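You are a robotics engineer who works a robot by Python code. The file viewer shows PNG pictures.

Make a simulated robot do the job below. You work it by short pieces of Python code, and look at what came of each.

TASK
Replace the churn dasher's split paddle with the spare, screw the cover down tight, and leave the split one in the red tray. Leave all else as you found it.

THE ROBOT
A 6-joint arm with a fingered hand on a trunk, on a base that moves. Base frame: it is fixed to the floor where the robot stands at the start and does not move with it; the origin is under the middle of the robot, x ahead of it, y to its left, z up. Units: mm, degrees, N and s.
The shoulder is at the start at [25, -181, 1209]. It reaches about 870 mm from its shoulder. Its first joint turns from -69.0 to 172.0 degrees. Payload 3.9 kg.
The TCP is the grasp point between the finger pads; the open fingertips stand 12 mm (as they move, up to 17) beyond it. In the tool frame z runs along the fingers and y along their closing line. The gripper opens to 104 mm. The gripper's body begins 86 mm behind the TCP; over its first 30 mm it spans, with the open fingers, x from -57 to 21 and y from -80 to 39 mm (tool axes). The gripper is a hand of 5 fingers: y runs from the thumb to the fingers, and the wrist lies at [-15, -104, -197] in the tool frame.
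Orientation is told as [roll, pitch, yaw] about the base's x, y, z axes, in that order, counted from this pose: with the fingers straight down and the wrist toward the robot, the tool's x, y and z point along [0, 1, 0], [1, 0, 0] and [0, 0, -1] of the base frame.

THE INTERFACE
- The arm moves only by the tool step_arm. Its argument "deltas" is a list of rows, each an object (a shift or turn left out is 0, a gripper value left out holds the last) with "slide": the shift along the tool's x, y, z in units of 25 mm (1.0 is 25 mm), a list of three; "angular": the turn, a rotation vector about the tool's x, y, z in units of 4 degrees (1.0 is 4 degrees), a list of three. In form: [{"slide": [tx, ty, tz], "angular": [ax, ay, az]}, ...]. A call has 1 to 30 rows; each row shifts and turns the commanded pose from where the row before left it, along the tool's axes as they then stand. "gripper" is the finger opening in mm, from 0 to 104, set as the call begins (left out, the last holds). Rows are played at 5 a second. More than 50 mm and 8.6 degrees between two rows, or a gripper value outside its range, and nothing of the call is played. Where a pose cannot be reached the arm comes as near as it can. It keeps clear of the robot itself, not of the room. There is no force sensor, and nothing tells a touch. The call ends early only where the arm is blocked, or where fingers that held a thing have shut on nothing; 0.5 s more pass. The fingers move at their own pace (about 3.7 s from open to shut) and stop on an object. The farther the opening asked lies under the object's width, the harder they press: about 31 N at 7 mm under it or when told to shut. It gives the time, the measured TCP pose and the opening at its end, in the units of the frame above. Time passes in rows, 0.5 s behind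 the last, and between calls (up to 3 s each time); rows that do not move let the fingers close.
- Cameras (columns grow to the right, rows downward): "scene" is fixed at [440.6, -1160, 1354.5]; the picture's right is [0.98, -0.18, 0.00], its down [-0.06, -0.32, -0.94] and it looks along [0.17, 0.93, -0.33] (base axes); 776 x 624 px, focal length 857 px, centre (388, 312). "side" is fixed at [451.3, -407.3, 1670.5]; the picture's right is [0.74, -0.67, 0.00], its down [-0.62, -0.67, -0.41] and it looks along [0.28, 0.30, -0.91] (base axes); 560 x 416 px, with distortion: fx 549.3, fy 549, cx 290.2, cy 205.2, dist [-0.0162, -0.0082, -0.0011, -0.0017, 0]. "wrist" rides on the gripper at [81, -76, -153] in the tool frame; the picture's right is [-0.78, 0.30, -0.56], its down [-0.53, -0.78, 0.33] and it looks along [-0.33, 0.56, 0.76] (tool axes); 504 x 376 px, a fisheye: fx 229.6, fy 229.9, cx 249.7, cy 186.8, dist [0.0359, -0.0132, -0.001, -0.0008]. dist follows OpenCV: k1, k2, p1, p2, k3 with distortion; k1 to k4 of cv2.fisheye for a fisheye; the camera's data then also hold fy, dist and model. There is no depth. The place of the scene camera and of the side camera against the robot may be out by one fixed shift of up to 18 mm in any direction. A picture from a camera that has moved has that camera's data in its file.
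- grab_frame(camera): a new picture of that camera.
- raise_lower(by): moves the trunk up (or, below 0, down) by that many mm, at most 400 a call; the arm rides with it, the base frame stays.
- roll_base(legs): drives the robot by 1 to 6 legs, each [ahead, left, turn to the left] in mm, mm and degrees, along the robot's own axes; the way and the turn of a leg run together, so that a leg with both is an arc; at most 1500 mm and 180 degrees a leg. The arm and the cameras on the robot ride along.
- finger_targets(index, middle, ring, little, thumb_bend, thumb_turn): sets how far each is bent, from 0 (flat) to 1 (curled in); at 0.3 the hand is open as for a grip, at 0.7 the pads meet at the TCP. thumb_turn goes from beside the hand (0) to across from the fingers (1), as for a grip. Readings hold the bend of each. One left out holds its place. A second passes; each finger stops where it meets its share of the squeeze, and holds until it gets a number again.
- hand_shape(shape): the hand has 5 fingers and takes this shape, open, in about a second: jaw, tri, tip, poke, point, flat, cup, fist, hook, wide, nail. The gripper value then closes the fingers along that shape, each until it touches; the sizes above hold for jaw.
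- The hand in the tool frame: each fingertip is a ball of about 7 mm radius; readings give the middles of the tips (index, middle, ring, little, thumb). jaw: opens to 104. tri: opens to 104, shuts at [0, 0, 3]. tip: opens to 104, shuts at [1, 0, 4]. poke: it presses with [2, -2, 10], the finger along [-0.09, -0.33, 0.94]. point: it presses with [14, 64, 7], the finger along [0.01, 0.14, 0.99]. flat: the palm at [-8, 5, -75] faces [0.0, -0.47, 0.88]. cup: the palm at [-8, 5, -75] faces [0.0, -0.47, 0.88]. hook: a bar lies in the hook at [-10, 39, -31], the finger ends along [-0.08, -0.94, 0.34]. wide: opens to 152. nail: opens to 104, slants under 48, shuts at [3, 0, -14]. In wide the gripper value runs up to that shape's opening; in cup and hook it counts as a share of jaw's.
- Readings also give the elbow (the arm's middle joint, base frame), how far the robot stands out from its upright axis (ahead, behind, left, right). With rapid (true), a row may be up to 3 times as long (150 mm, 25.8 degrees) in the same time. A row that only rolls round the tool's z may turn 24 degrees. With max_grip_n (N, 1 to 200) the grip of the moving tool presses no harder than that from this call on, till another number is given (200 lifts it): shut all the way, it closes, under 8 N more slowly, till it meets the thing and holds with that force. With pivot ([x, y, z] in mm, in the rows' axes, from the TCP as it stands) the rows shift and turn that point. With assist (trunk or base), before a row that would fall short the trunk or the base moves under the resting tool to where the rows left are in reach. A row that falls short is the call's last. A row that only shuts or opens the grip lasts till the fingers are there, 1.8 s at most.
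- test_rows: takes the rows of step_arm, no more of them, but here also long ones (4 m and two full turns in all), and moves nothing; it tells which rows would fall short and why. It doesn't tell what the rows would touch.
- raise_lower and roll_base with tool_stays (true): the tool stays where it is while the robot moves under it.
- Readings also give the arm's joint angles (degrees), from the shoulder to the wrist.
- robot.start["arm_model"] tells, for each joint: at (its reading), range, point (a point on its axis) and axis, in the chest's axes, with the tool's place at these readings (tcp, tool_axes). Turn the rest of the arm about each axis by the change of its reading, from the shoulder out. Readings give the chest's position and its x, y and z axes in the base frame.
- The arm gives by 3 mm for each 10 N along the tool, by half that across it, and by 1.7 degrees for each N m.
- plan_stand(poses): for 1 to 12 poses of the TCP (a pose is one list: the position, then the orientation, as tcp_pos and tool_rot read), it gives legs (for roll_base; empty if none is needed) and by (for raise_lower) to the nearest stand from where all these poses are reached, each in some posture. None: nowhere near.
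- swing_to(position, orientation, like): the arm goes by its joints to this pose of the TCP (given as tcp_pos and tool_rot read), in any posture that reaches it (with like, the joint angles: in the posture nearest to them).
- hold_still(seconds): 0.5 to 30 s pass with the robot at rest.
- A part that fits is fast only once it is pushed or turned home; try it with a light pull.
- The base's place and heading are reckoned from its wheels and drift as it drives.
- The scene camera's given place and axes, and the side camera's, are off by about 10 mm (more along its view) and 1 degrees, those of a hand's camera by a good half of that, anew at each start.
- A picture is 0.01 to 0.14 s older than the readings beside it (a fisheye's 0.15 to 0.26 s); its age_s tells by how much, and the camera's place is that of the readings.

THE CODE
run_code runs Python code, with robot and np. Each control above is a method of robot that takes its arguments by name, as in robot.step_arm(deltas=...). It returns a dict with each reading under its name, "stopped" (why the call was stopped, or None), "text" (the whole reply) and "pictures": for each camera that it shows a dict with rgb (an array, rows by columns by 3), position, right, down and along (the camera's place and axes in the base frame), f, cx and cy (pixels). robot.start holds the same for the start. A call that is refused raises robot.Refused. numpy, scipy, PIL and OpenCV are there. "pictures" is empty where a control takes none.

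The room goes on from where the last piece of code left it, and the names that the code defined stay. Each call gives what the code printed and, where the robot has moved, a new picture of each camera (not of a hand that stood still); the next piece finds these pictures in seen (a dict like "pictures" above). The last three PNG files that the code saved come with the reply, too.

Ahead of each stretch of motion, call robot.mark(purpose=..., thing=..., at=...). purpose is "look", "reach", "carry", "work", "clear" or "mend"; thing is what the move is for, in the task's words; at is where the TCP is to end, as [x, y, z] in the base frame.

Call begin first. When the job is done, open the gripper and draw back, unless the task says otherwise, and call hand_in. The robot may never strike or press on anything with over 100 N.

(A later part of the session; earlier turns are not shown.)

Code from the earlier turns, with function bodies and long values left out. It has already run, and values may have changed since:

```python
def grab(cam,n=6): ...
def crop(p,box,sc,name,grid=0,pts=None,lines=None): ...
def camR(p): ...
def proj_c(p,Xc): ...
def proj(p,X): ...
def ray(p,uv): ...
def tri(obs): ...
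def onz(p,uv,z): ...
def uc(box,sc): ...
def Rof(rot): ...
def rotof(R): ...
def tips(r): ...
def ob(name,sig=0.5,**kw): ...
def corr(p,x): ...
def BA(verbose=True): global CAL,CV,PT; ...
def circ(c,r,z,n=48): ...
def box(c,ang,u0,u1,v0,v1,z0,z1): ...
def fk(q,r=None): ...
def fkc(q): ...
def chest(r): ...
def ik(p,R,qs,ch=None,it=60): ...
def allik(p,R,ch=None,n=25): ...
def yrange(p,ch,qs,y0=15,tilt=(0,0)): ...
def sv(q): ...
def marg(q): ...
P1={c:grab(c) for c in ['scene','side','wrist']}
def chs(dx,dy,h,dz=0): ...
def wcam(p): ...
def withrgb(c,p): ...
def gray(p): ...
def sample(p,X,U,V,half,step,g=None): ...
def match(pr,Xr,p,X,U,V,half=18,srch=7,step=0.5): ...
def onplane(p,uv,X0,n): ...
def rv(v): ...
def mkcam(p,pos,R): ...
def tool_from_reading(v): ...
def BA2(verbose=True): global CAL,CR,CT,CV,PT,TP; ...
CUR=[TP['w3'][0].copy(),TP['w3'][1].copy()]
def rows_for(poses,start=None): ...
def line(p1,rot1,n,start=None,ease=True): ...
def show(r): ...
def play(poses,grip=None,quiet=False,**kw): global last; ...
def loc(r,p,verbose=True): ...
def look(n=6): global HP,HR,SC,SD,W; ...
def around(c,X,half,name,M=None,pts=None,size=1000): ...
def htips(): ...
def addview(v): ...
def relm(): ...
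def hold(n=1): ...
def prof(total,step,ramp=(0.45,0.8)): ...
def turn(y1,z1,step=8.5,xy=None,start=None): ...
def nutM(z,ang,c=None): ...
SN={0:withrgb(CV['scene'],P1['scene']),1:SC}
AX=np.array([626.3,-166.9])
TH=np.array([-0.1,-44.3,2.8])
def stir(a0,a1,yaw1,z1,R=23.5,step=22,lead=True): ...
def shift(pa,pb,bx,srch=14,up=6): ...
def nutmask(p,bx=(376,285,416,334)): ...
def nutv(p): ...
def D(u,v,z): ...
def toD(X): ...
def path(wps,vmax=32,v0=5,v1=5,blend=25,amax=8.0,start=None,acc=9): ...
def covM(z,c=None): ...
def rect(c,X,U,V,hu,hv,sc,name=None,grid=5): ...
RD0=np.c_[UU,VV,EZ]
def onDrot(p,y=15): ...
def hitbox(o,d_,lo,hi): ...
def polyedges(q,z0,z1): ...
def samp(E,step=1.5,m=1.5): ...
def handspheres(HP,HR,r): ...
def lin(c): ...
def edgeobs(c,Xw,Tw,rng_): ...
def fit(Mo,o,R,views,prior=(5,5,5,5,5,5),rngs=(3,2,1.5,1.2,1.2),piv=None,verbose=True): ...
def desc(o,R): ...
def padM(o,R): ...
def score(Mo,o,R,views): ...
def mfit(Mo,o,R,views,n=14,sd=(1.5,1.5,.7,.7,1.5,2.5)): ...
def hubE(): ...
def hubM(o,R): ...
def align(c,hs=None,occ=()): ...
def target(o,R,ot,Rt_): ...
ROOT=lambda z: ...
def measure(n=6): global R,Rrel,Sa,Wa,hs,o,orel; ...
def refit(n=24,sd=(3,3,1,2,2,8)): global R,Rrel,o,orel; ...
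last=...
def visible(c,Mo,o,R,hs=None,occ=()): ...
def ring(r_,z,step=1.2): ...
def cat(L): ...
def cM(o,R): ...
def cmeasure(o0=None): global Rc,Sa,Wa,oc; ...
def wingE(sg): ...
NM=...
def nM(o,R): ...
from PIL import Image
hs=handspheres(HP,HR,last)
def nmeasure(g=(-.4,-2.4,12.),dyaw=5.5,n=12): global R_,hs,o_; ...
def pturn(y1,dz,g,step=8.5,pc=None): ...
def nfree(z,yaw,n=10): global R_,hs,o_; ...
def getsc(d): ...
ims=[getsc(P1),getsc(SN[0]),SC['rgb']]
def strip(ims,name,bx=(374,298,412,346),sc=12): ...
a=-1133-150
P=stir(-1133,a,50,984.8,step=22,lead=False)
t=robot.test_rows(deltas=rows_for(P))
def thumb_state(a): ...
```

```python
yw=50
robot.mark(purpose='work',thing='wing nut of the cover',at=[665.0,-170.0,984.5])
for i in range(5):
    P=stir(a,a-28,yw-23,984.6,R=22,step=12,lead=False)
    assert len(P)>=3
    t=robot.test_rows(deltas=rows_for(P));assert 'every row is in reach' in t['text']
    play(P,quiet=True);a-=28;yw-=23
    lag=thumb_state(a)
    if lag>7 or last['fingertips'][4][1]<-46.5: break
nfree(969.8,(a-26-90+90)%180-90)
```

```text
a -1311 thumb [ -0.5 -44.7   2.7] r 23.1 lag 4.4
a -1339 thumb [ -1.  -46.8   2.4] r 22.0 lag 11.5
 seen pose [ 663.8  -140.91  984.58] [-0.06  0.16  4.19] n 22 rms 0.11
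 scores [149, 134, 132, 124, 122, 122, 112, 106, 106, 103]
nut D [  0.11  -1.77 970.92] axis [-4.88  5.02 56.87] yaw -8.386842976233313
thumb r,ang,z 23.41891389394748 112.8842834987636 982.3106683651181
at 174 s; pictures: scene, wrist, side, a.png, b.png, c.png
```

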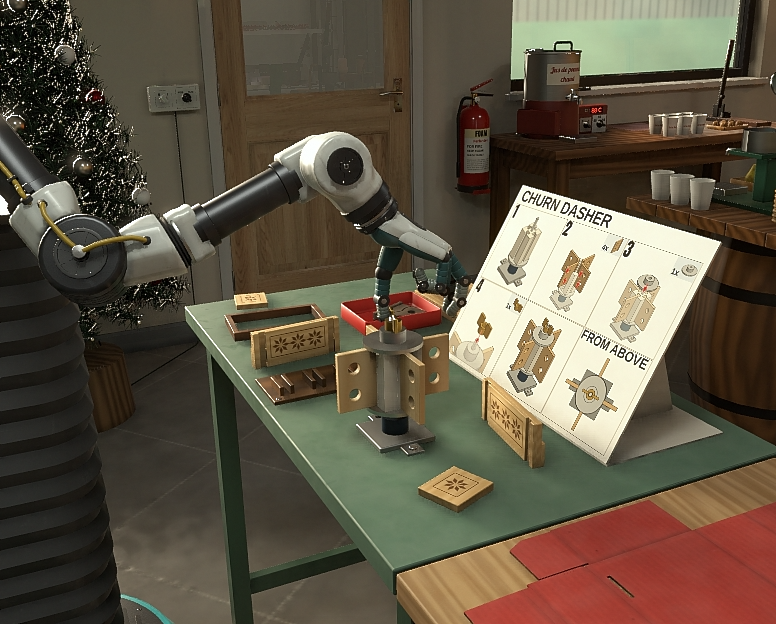

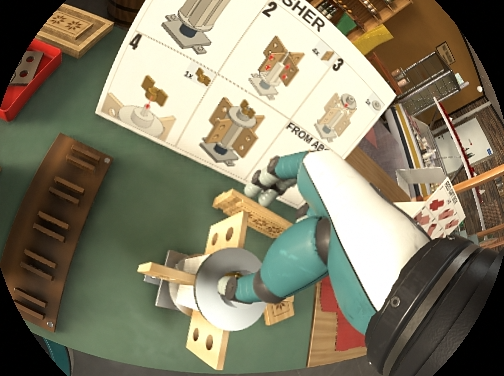

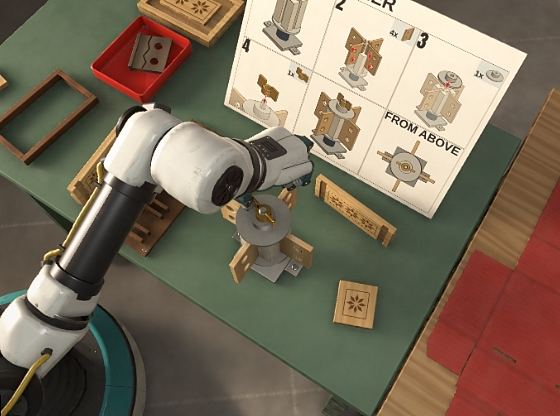

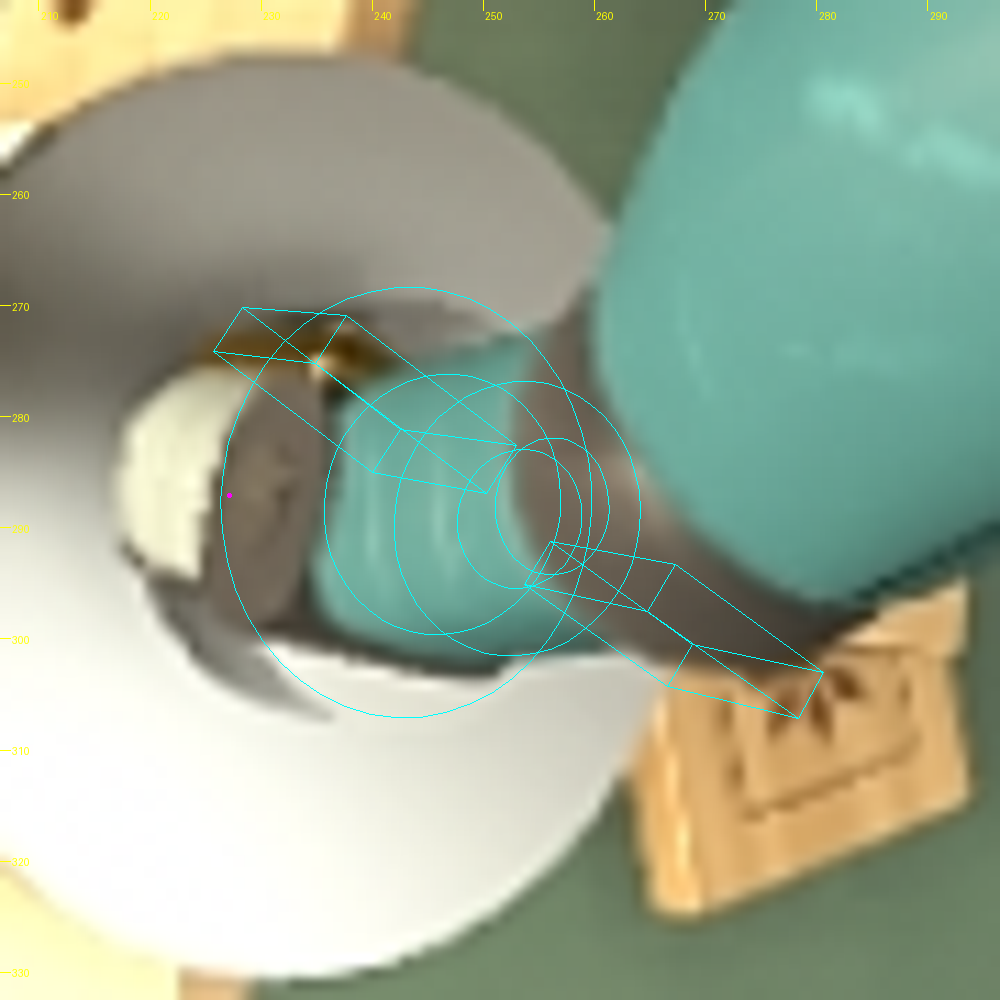

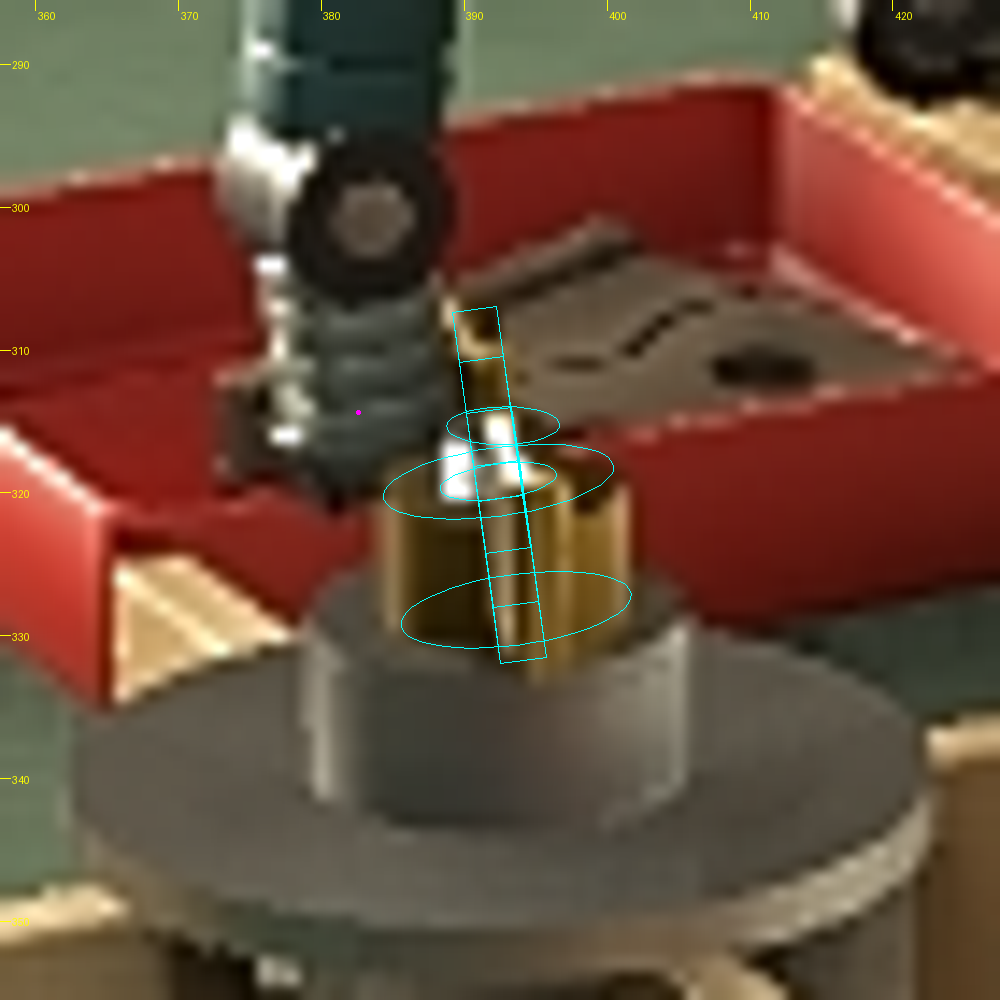

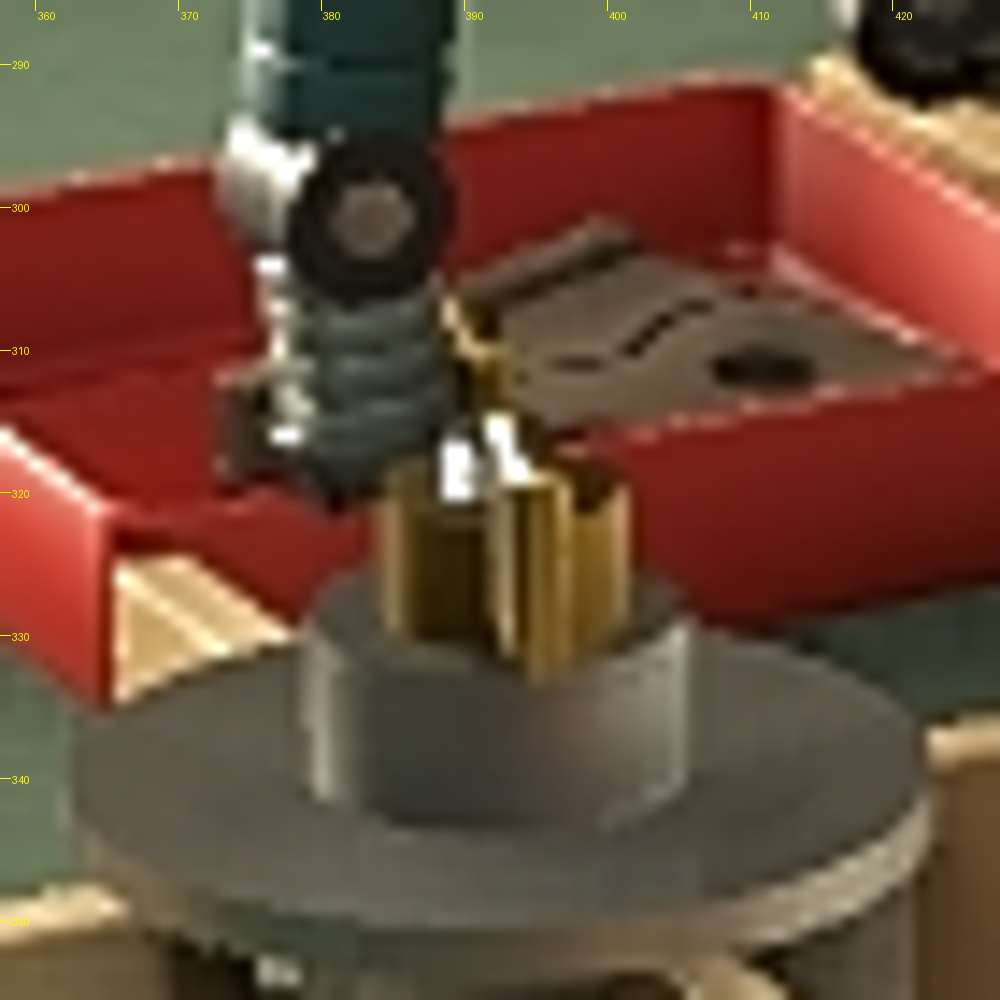

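```python
YG=-17;Rg=Rof([0,0,YG]);gN=np.array([-1.8,-1.6,0])
t5=np.r_[AX,982.8]-Rg@gN
robot.mark(purpose='reach',thing='wing nut of the cover',at=t5.round(1).tolist())
P=line(t5,[0,0,YG],5)
for p,R in P: print(toD(p+R@TH).round(0),np.linalg.norm((p+R@TH)[:2]-AX).round(1))
play(P+[P[-1]],grip=46)
nfree(969.6,-3);print('nut in tool',HR.T@(D(0,0,969.3)-HP))
```

```text
[ -3.  22. 982.] 22.4
[-12.  23. 981.] 25.8
[-23.  24. 981.] 33.1
[-32.  24. 980.] 39.6
[-35.  24. 980.] 42.7
{'stopped': None, 't': 175.9, 'tcp_pos': [626.2, -164.9, 982.0], 'tool_rot': [0.0, -0.2, -16.7], 'finger_gap': 46.9, 'joint angles': [15.8, 30.8, 0.0, 98.4, 12.0, -81.3, 31.5]} 
 tips [[7.6, 30.0, 3.8], [-9.0, 29.9, 4.4], [0.2, -31.9, 4.0]] 
 cmd [ 628.36 -165.65  982.8 ] [  0.   0. -17.]
 seen pose [ 628.77 -163.82  982.9 ] [  0.18  -0.19 -16.32] n 18 rms 0.11
 scores [216, 214, 213, 213, 213, 210, 208, 208, 207, 176]
nut D [ -0.78   0.3  970.5 ] axis [ 0.89 -2.62 57.23] yaw -3.8526071916697204
thumb r,ang,z 30.62680299958669 156.4286488054298 978.7927737120015
nut in tool [-3.69 -1.55 13.58]
at 176 s; pictures: scene, wrist, side, a.png, b.png, c.png
```

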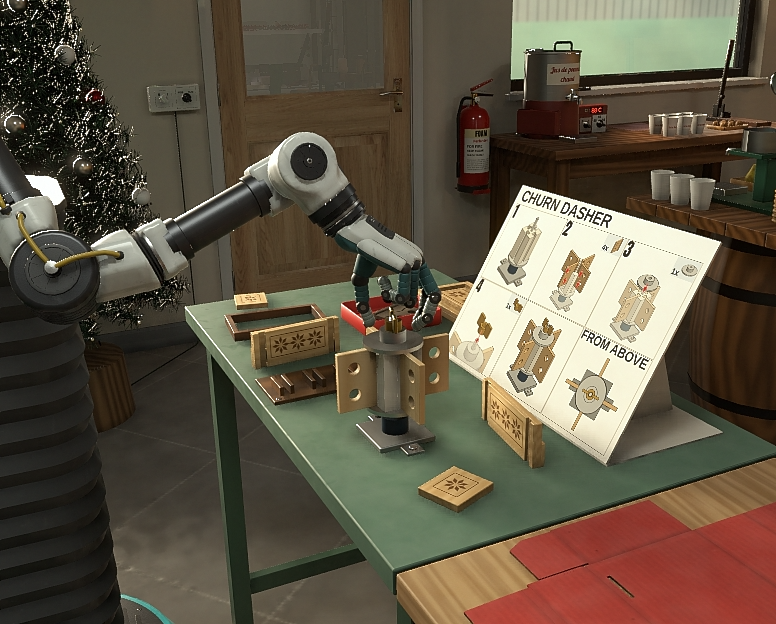

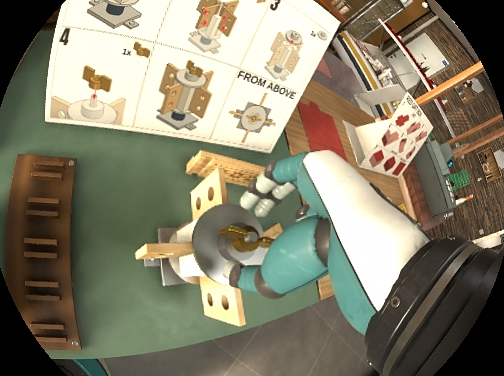

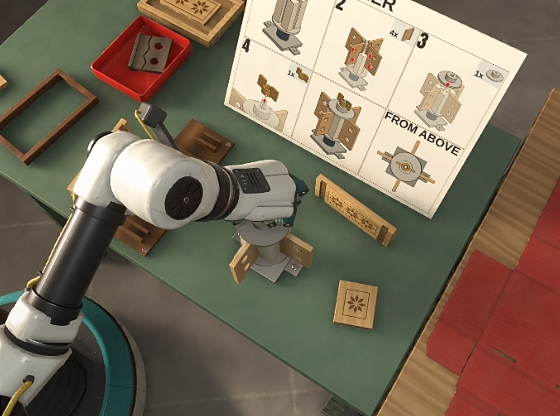

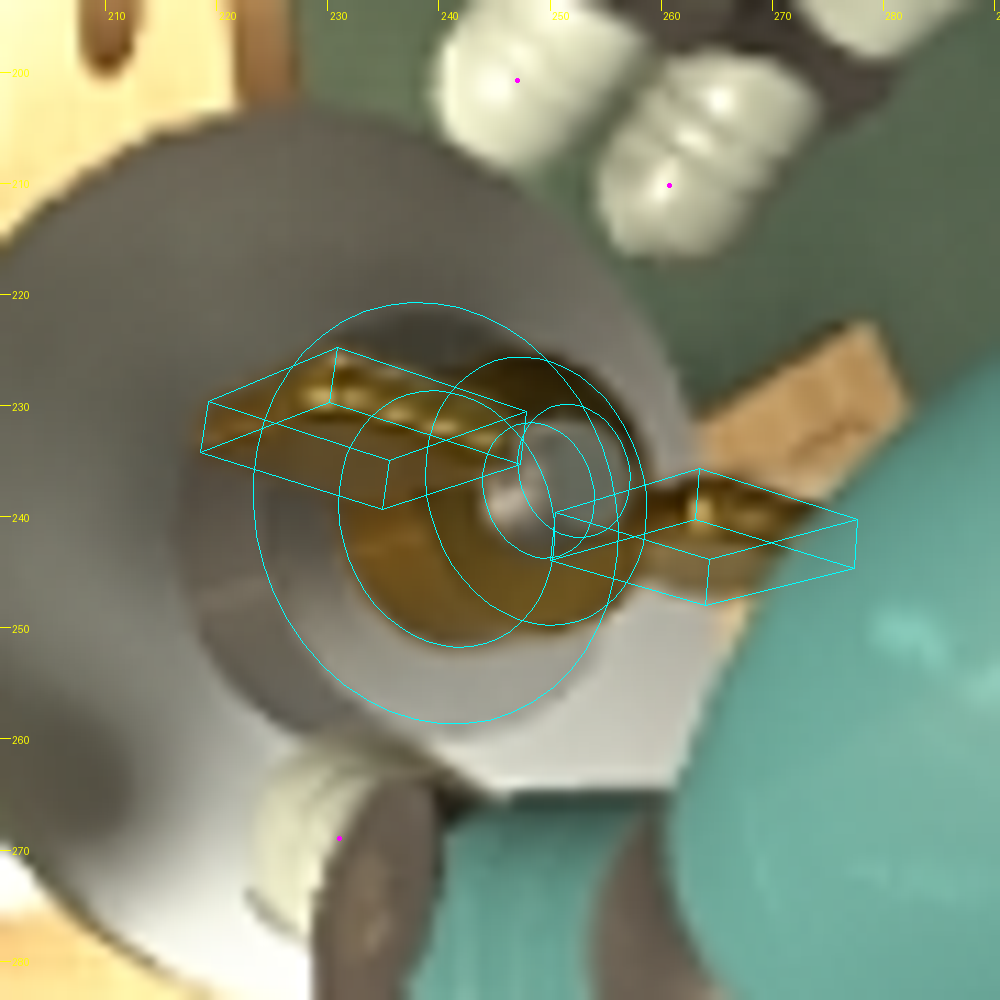

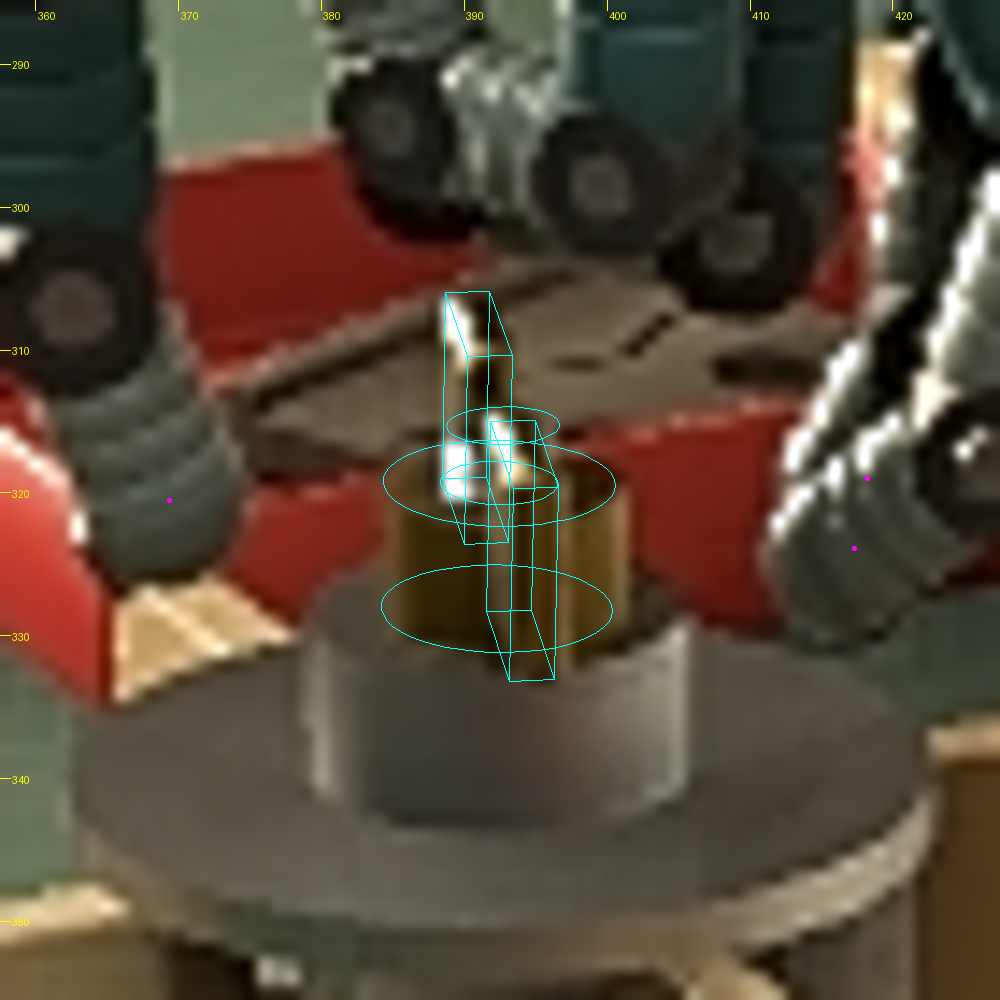

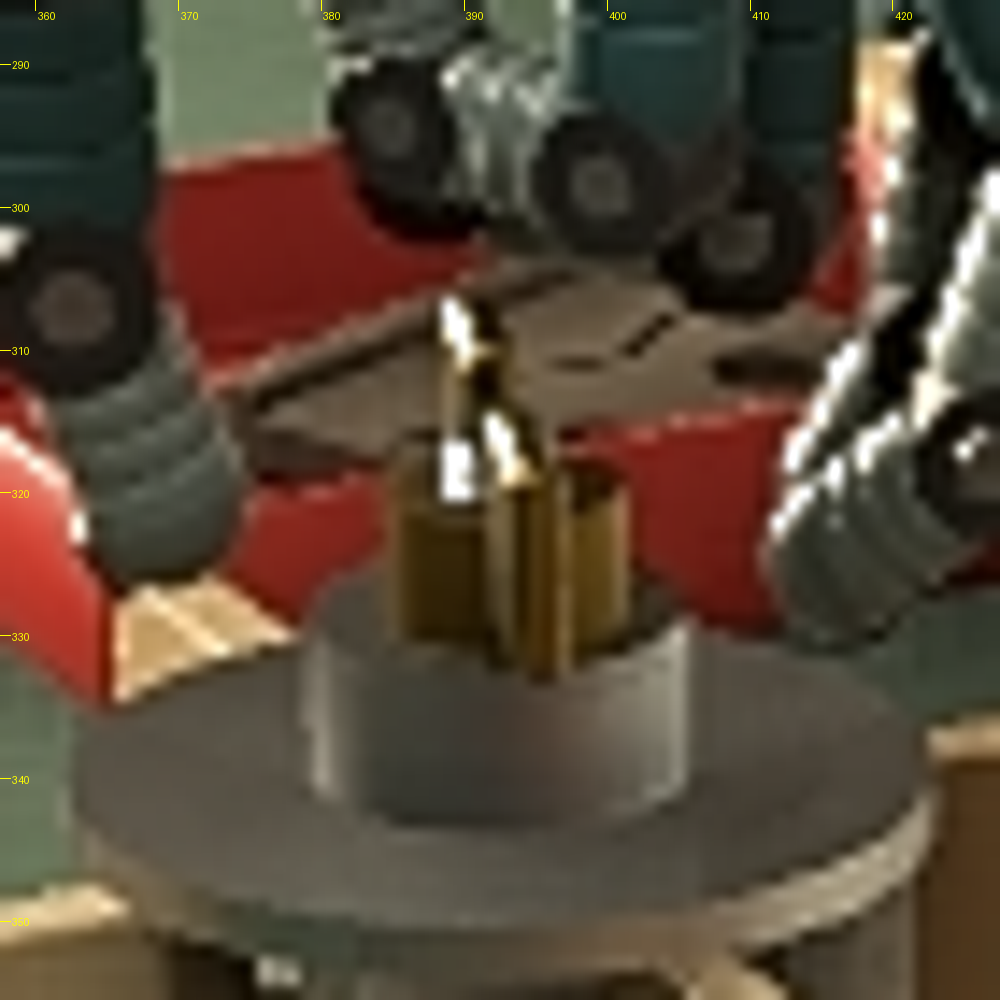

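```python
robot.mark(purpose='work',thing='wing nut of the cover',at=CUR[0].round(1).tolist())
play(hold(2),grip=0,max_grip_n=28)
P=pturn(-42,-0.4,gN);play(P+[P[-1]])
def nyaw(y0,span=25):
    global hs
    look();hs=handspheres(HP,HR,last);res=[]
    for y in np.arange(y0-span,y0+span+.1,1.0):
        R=rv([0,0,y-15])@RD0
        s,o=max(((score(NM,D(u,v,969.8),R,[(W,hs,[])]),(u,v)) for u in(-1,-.5,0,.5,1) for v in(-1,-.5,0,.5,1)))
        res.append((s,y,o))
    res.sort(reverse=True);print([(int(s),y,o) for s,y,o in res[:5]])
    s,y,o=res[0];o=D(*o,969.8);R=rv([0,0,y-15])@RD0
    print('nut yaw',y,'rel to hand',round(y-rotof(HR)[2],1),'-> by reading',round(y-rotof(HR)[2]+last['tool_rot'][2],1),'nut in tool',HR.T@(o-HP))
    around(W,o+[0,0,8],45,'a.png',M=nM(o,R),pts=htips());around(SC,D(0,0,980),35,'b.png',M=nM(D(0,0,969.8),R))
    return y
nyaw(-17,18)
```

```text
{'stopped': None, 't': 178.2, 'tcp_pos': [626.2, -164.7, 981.9], 'tool_rot': [-0.1, -0.1, -16.6], 'finger_gap': 16.6, 'joint angles': [15.9, 30.8, 0.0, 98.3, 12.1, -81.3, 31.5]} 
 tips [[8.0, 11.0, 2.8], [-8.0, 14.1, 3.0], [-0.5, -15.8, 2.2]] 
 cmd [ 628.36 -165.65  982.8 ] [  0.   0. -17.]
{'stopped': None, 't': 180.0, 'tcp_pos': [626.7, -165.0, 981.8], 'tool_rot': [0.0, -0.1, -41.6], 'finger_gap': 11.6, 'joint angles': [21.6, 21.9, 0.0, 92.0, -7.8, -90.1, 49.0]} 
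 tips [[8.7, 8.8, 2.7], [-9.5, 14.3, 3.0], [-2.1, -15.4, 2.8]] 
 cmd [ 628.69 -166.63  982.4 ] [  0.   0. -42.]
 seen pose [ 628.19 -164.45  982.26] [  0.08  -0.14 -41.52] n 11 rms 0.11
[(66, np.float64(-11.0), (-0.5, -1)), (65, np.float64(-10.0), (0, -1)), (63, np.float64(-12.0), (-0.5, -0.5)), (61, np.float64(-9.0), (0.5, -1)), (61, np.float64(-13.0), (-1, -1))]
nut yaw -11.0 rel to hand 30.5 -> by reading -11.1 nut in tool [-4.08  0.74 12.46]
at 180 s; pictures: scene, wrist, side, a.png, b.png
```

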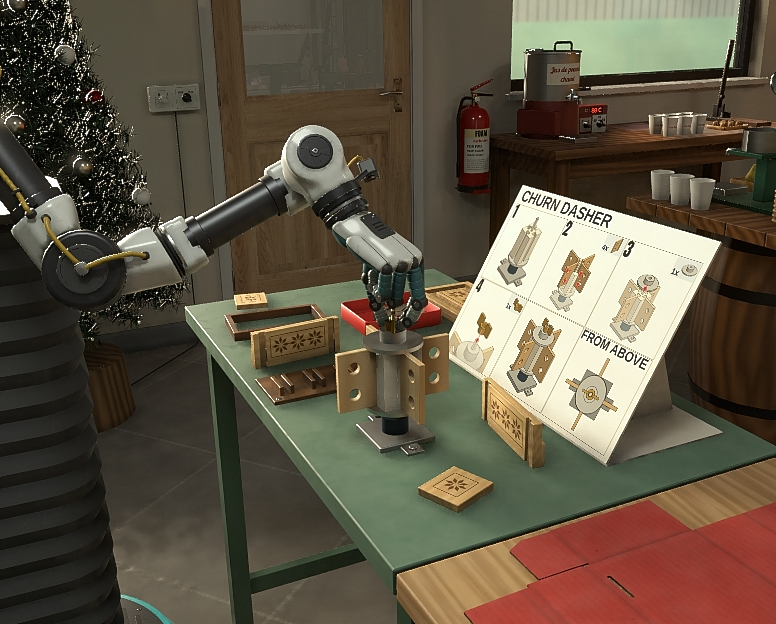

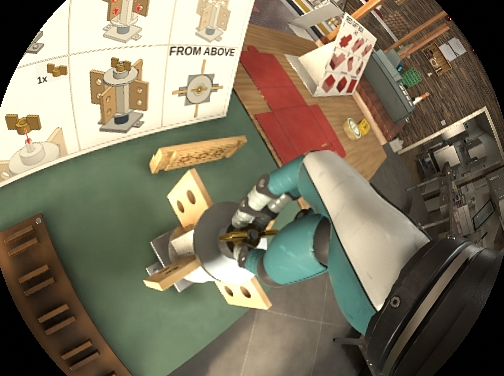

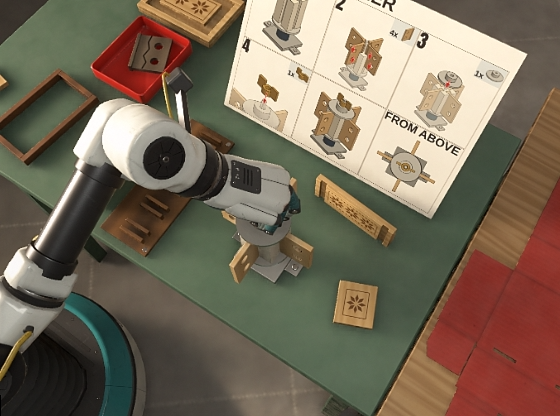

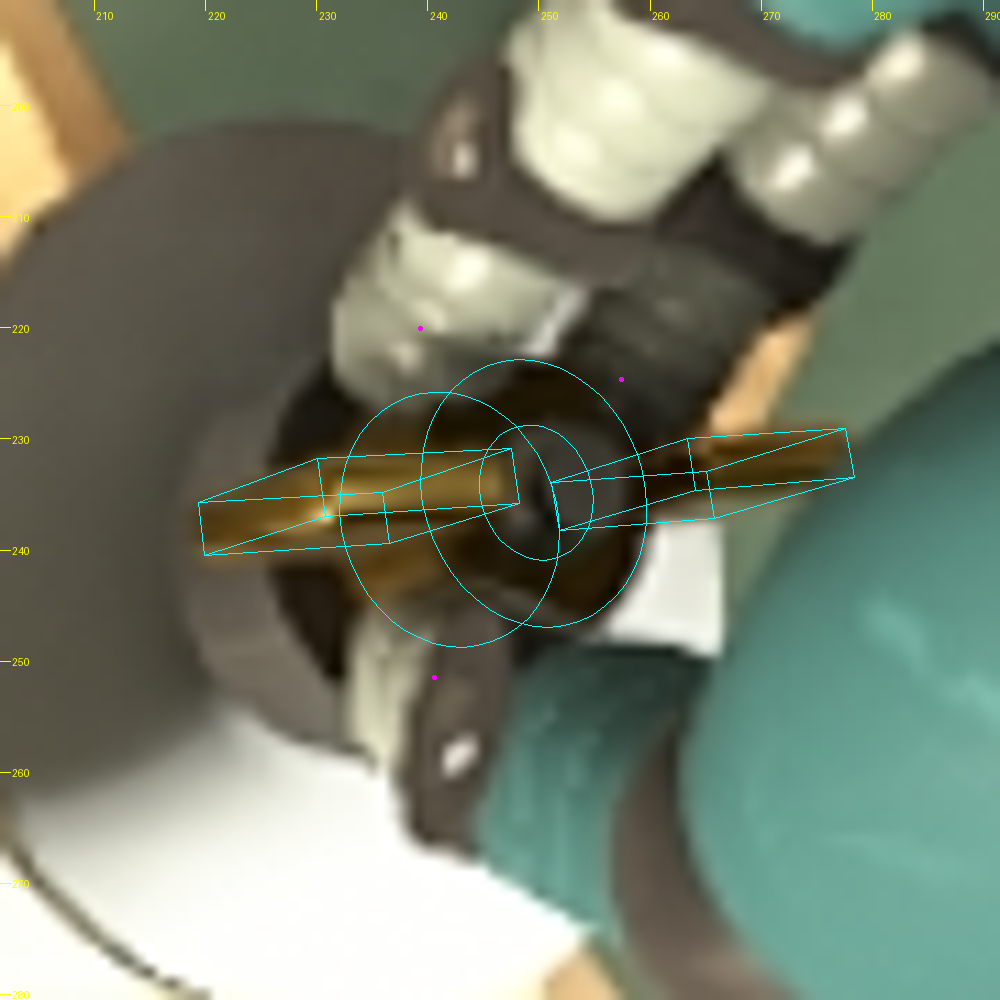

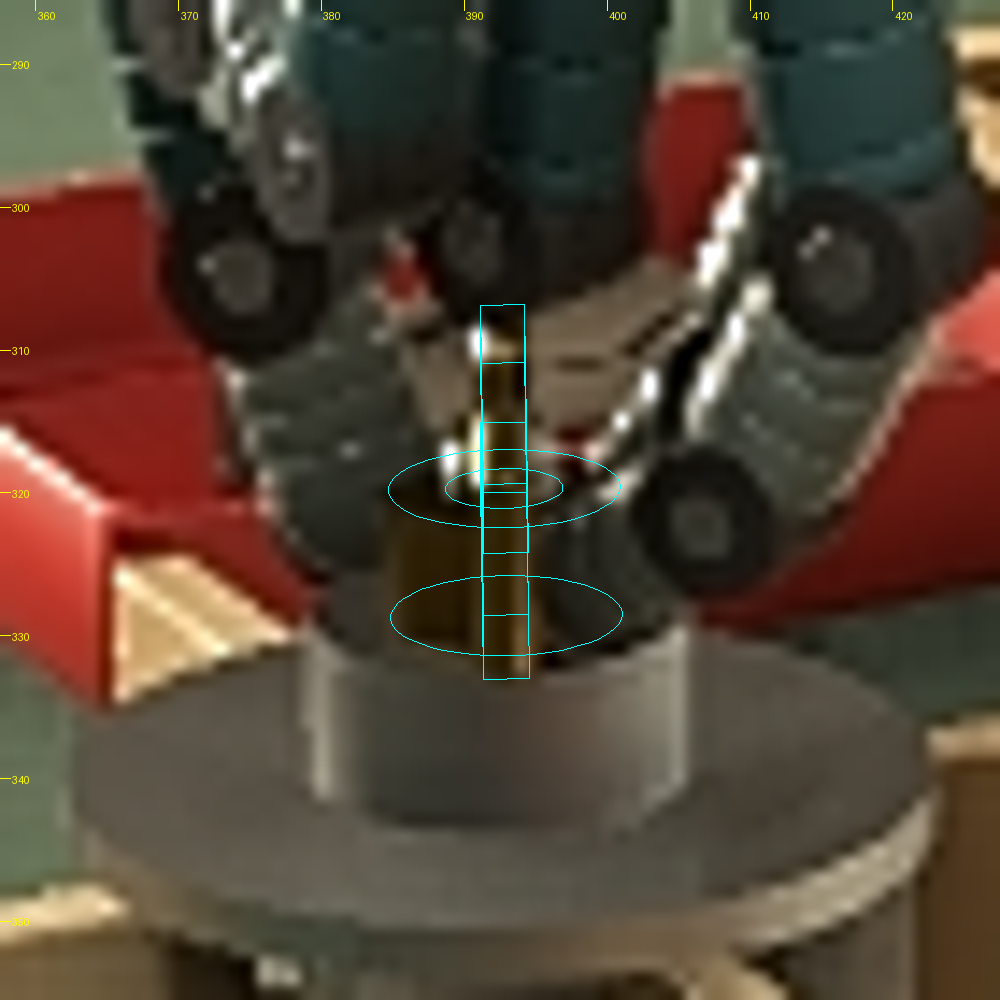

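```python
gN=np.array([-3.7,0.0,0])
P=pturn(-66,0,gN);play(P+[P[-1]])
nyaw(-20,18)
```

```text
{'stopped': None, 't': 181.5, 'tcp_pos': [627.2, -166.9, 981.4], 'tool_rot': [-0.2, -0.3, -65.7], 'finger_gap': 10.4, 'joint angles': [28.5, 16.2, 0.0, 81.6, -21.5, -98.2, 66.7]} 
 tips [[8.7, 8.3, 3.4], [-7.4, 14.6, 3.0], [-4.4, -15.0, 2.3]] 
 cmd [ 629.6  -167.88  982.4 ] [  0.   0. -66.]
 seen pose [ 629.81 -164.95  982.31] [ -0.08  -0.25 -65.36] n 8 rms 0.20
[(77, np.float64(-28.0), (-0.5, -1)), (77, np.float64(-26.0), (-1, -0.5)), (73, np.float64(-27.0), (-0.5, -1)), (70, np.float64(-29.0), (-0.5, -1)), (65, np.float64(-25.0), (-1, -1))]
nut yaw -28.0 rel to hand 37.4 -> by reading -28.3 nut in tool [-4.64  1.16 12.52]
at 182 s; pictures: scene, wrist, side, a.png, b.png
```

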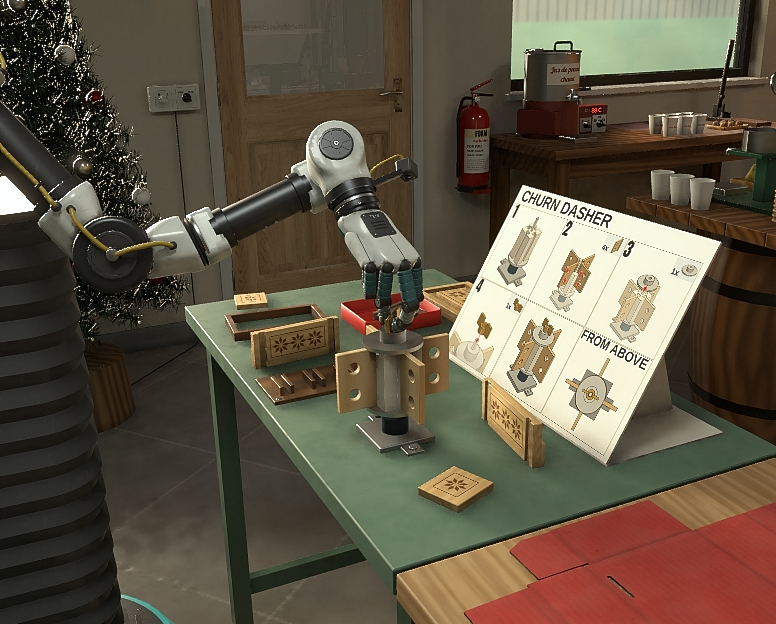

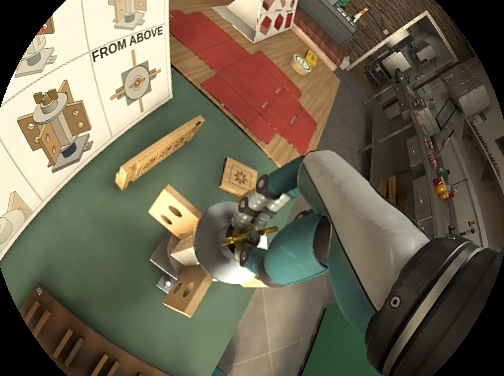

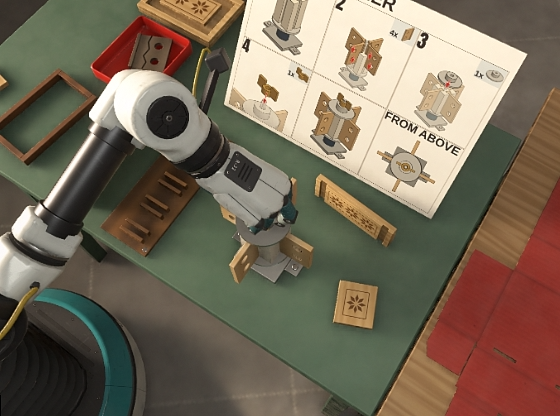

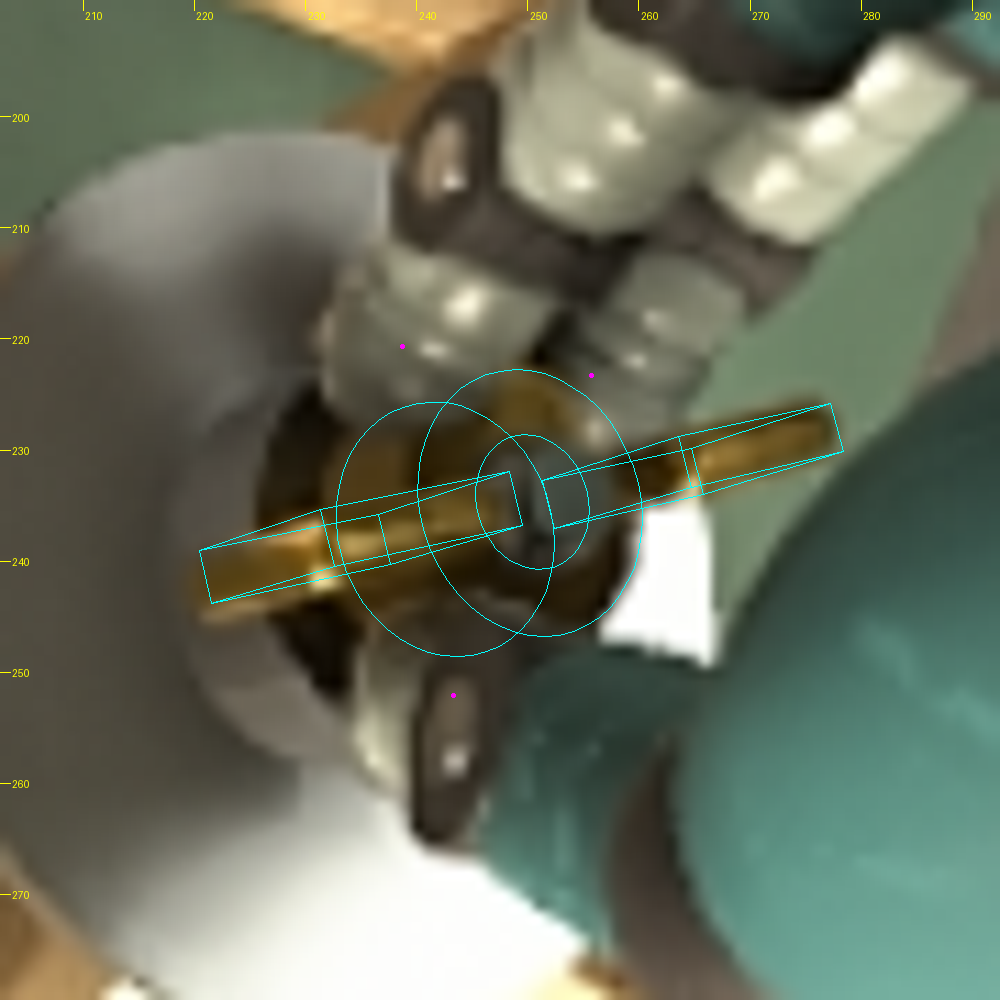

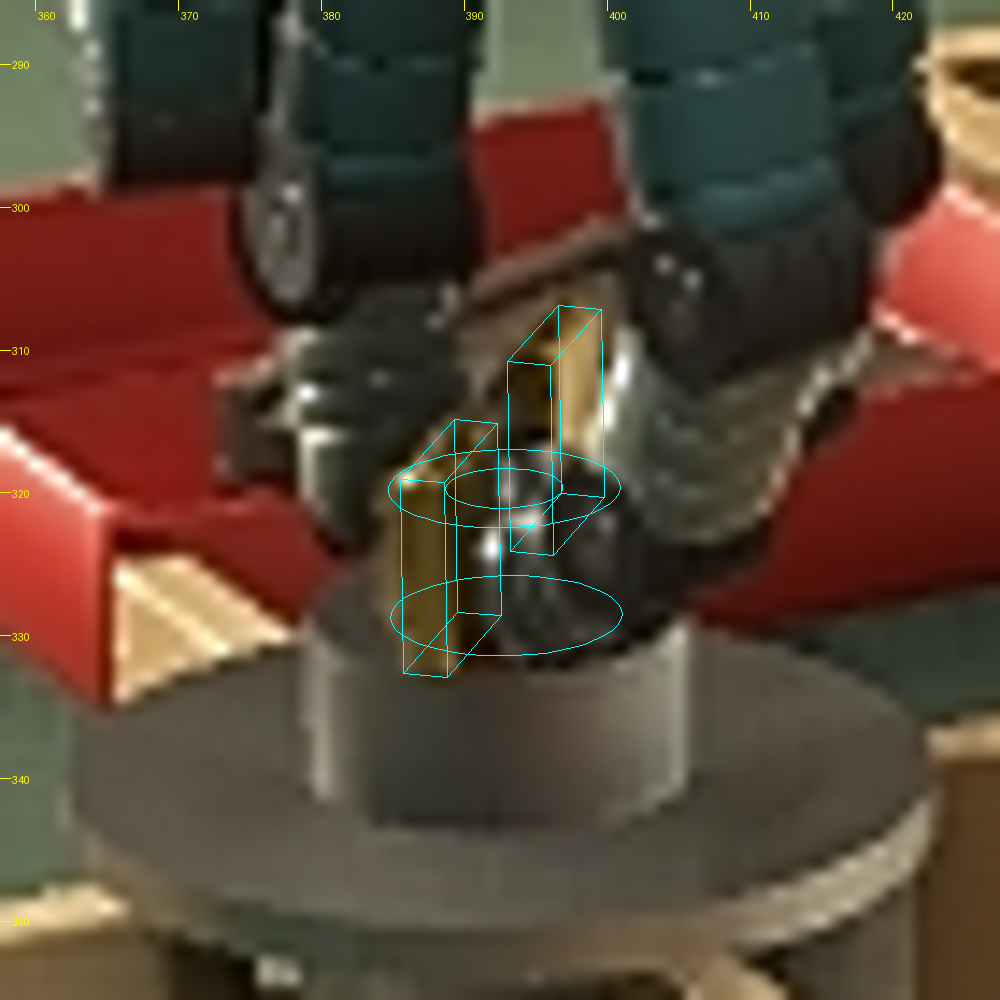

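```python
P=pturn(-94,0,gN);t=robot.test_rows(deltas=rows_for(P));print(t['text']);assert 'every row is in reach' in t['text']
play(P+[P[-1]])
nyaw(-43,18);print(last['text'])
```

```text
every row is in reach
fingertips at the last pose, as now bent (base frame): [[638.0, -179.0, 979.0], [621.0, -183.0, 979.0], [605.0, -164.0, 1047.0], [593.0, -162.0, 1052.0], [626.0, -155.0, 980.0]]
{'stopped': None, 't': 183.2, 'tcp_pos': [633.5, -166.1, 982.4], 'tool_rot': [0.2, -0.2, -92.9], 'finger_gap': 7.6, 'joint angles': [38.1, 13.4, 0.0, 66.0, -27.7, -107.2, 89.4]} 
 tips [[8.0, 1.6, 2.1], [-8.0, 14.8, 3.4], [-7.5, -14.2, 1.8]] 
 cmd [ 629.91 -169.64  982.4 ] [  0.   0. -94.]
 seen pose [ 633.99 -166.27  982.59] [  0.34  -0.05 -92.72] n 6 rms 0.21
[(77, np.float64(-33.0), (0, 0.5)), (68, np.float64(-32.0), (0, 0)), (67, np.float64(-31.0), (-0.5, -0.5)), (67, np.float64(-34.0), (0, 0.5)), (63, np.float64(-30.0), (0, -0.5))]
nut yaw -33.0 rel to hand 59.7 -> by reading -33.2 nut in tool [-7.88  0.51 12.75]
t: 183.2
tcp_pos: [633.5, -166.1, 982.4]
tool_rot: [0.2, -0.2, -92.9]
finger_gap: 7.6
shape: tri
bend: [0.72, 0.64, 1.0, 1.0, 0.64, 1.0]
fingertips: [[8.0, 1.6, 2.1], [-8.0, 14.8, 3.4], [-24.6, -4.5, -64.9], [-37.5, -4.8, -69.7], [-7.5, -14.2, 1.8]]
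joint angles: [38.1, 13.4, 0.0, 66.0, -27.7, -107.2, 89.4]
elbow: [324.1, -44.6, 1098.4]
joints allow a turn about the tool's z of: [50.0, -190.0]
trunk travel left (down, up): [-435.0, 22.0]
robot x, y, heading: [36.5, 151.4, 12.9]
stands out: [574.0, 324.0, 284.0, 499.0]
chest position: [13.4, 148.1, 1332.5]
chest axes: [[0.9745, 0.2242, -0.0045], [-0.2242, 0.9745, 0.0019], [0.0048, -0.0008, 1.0]]
at 183 s; pictures: scene, wrist, side, a.png, b.png
```

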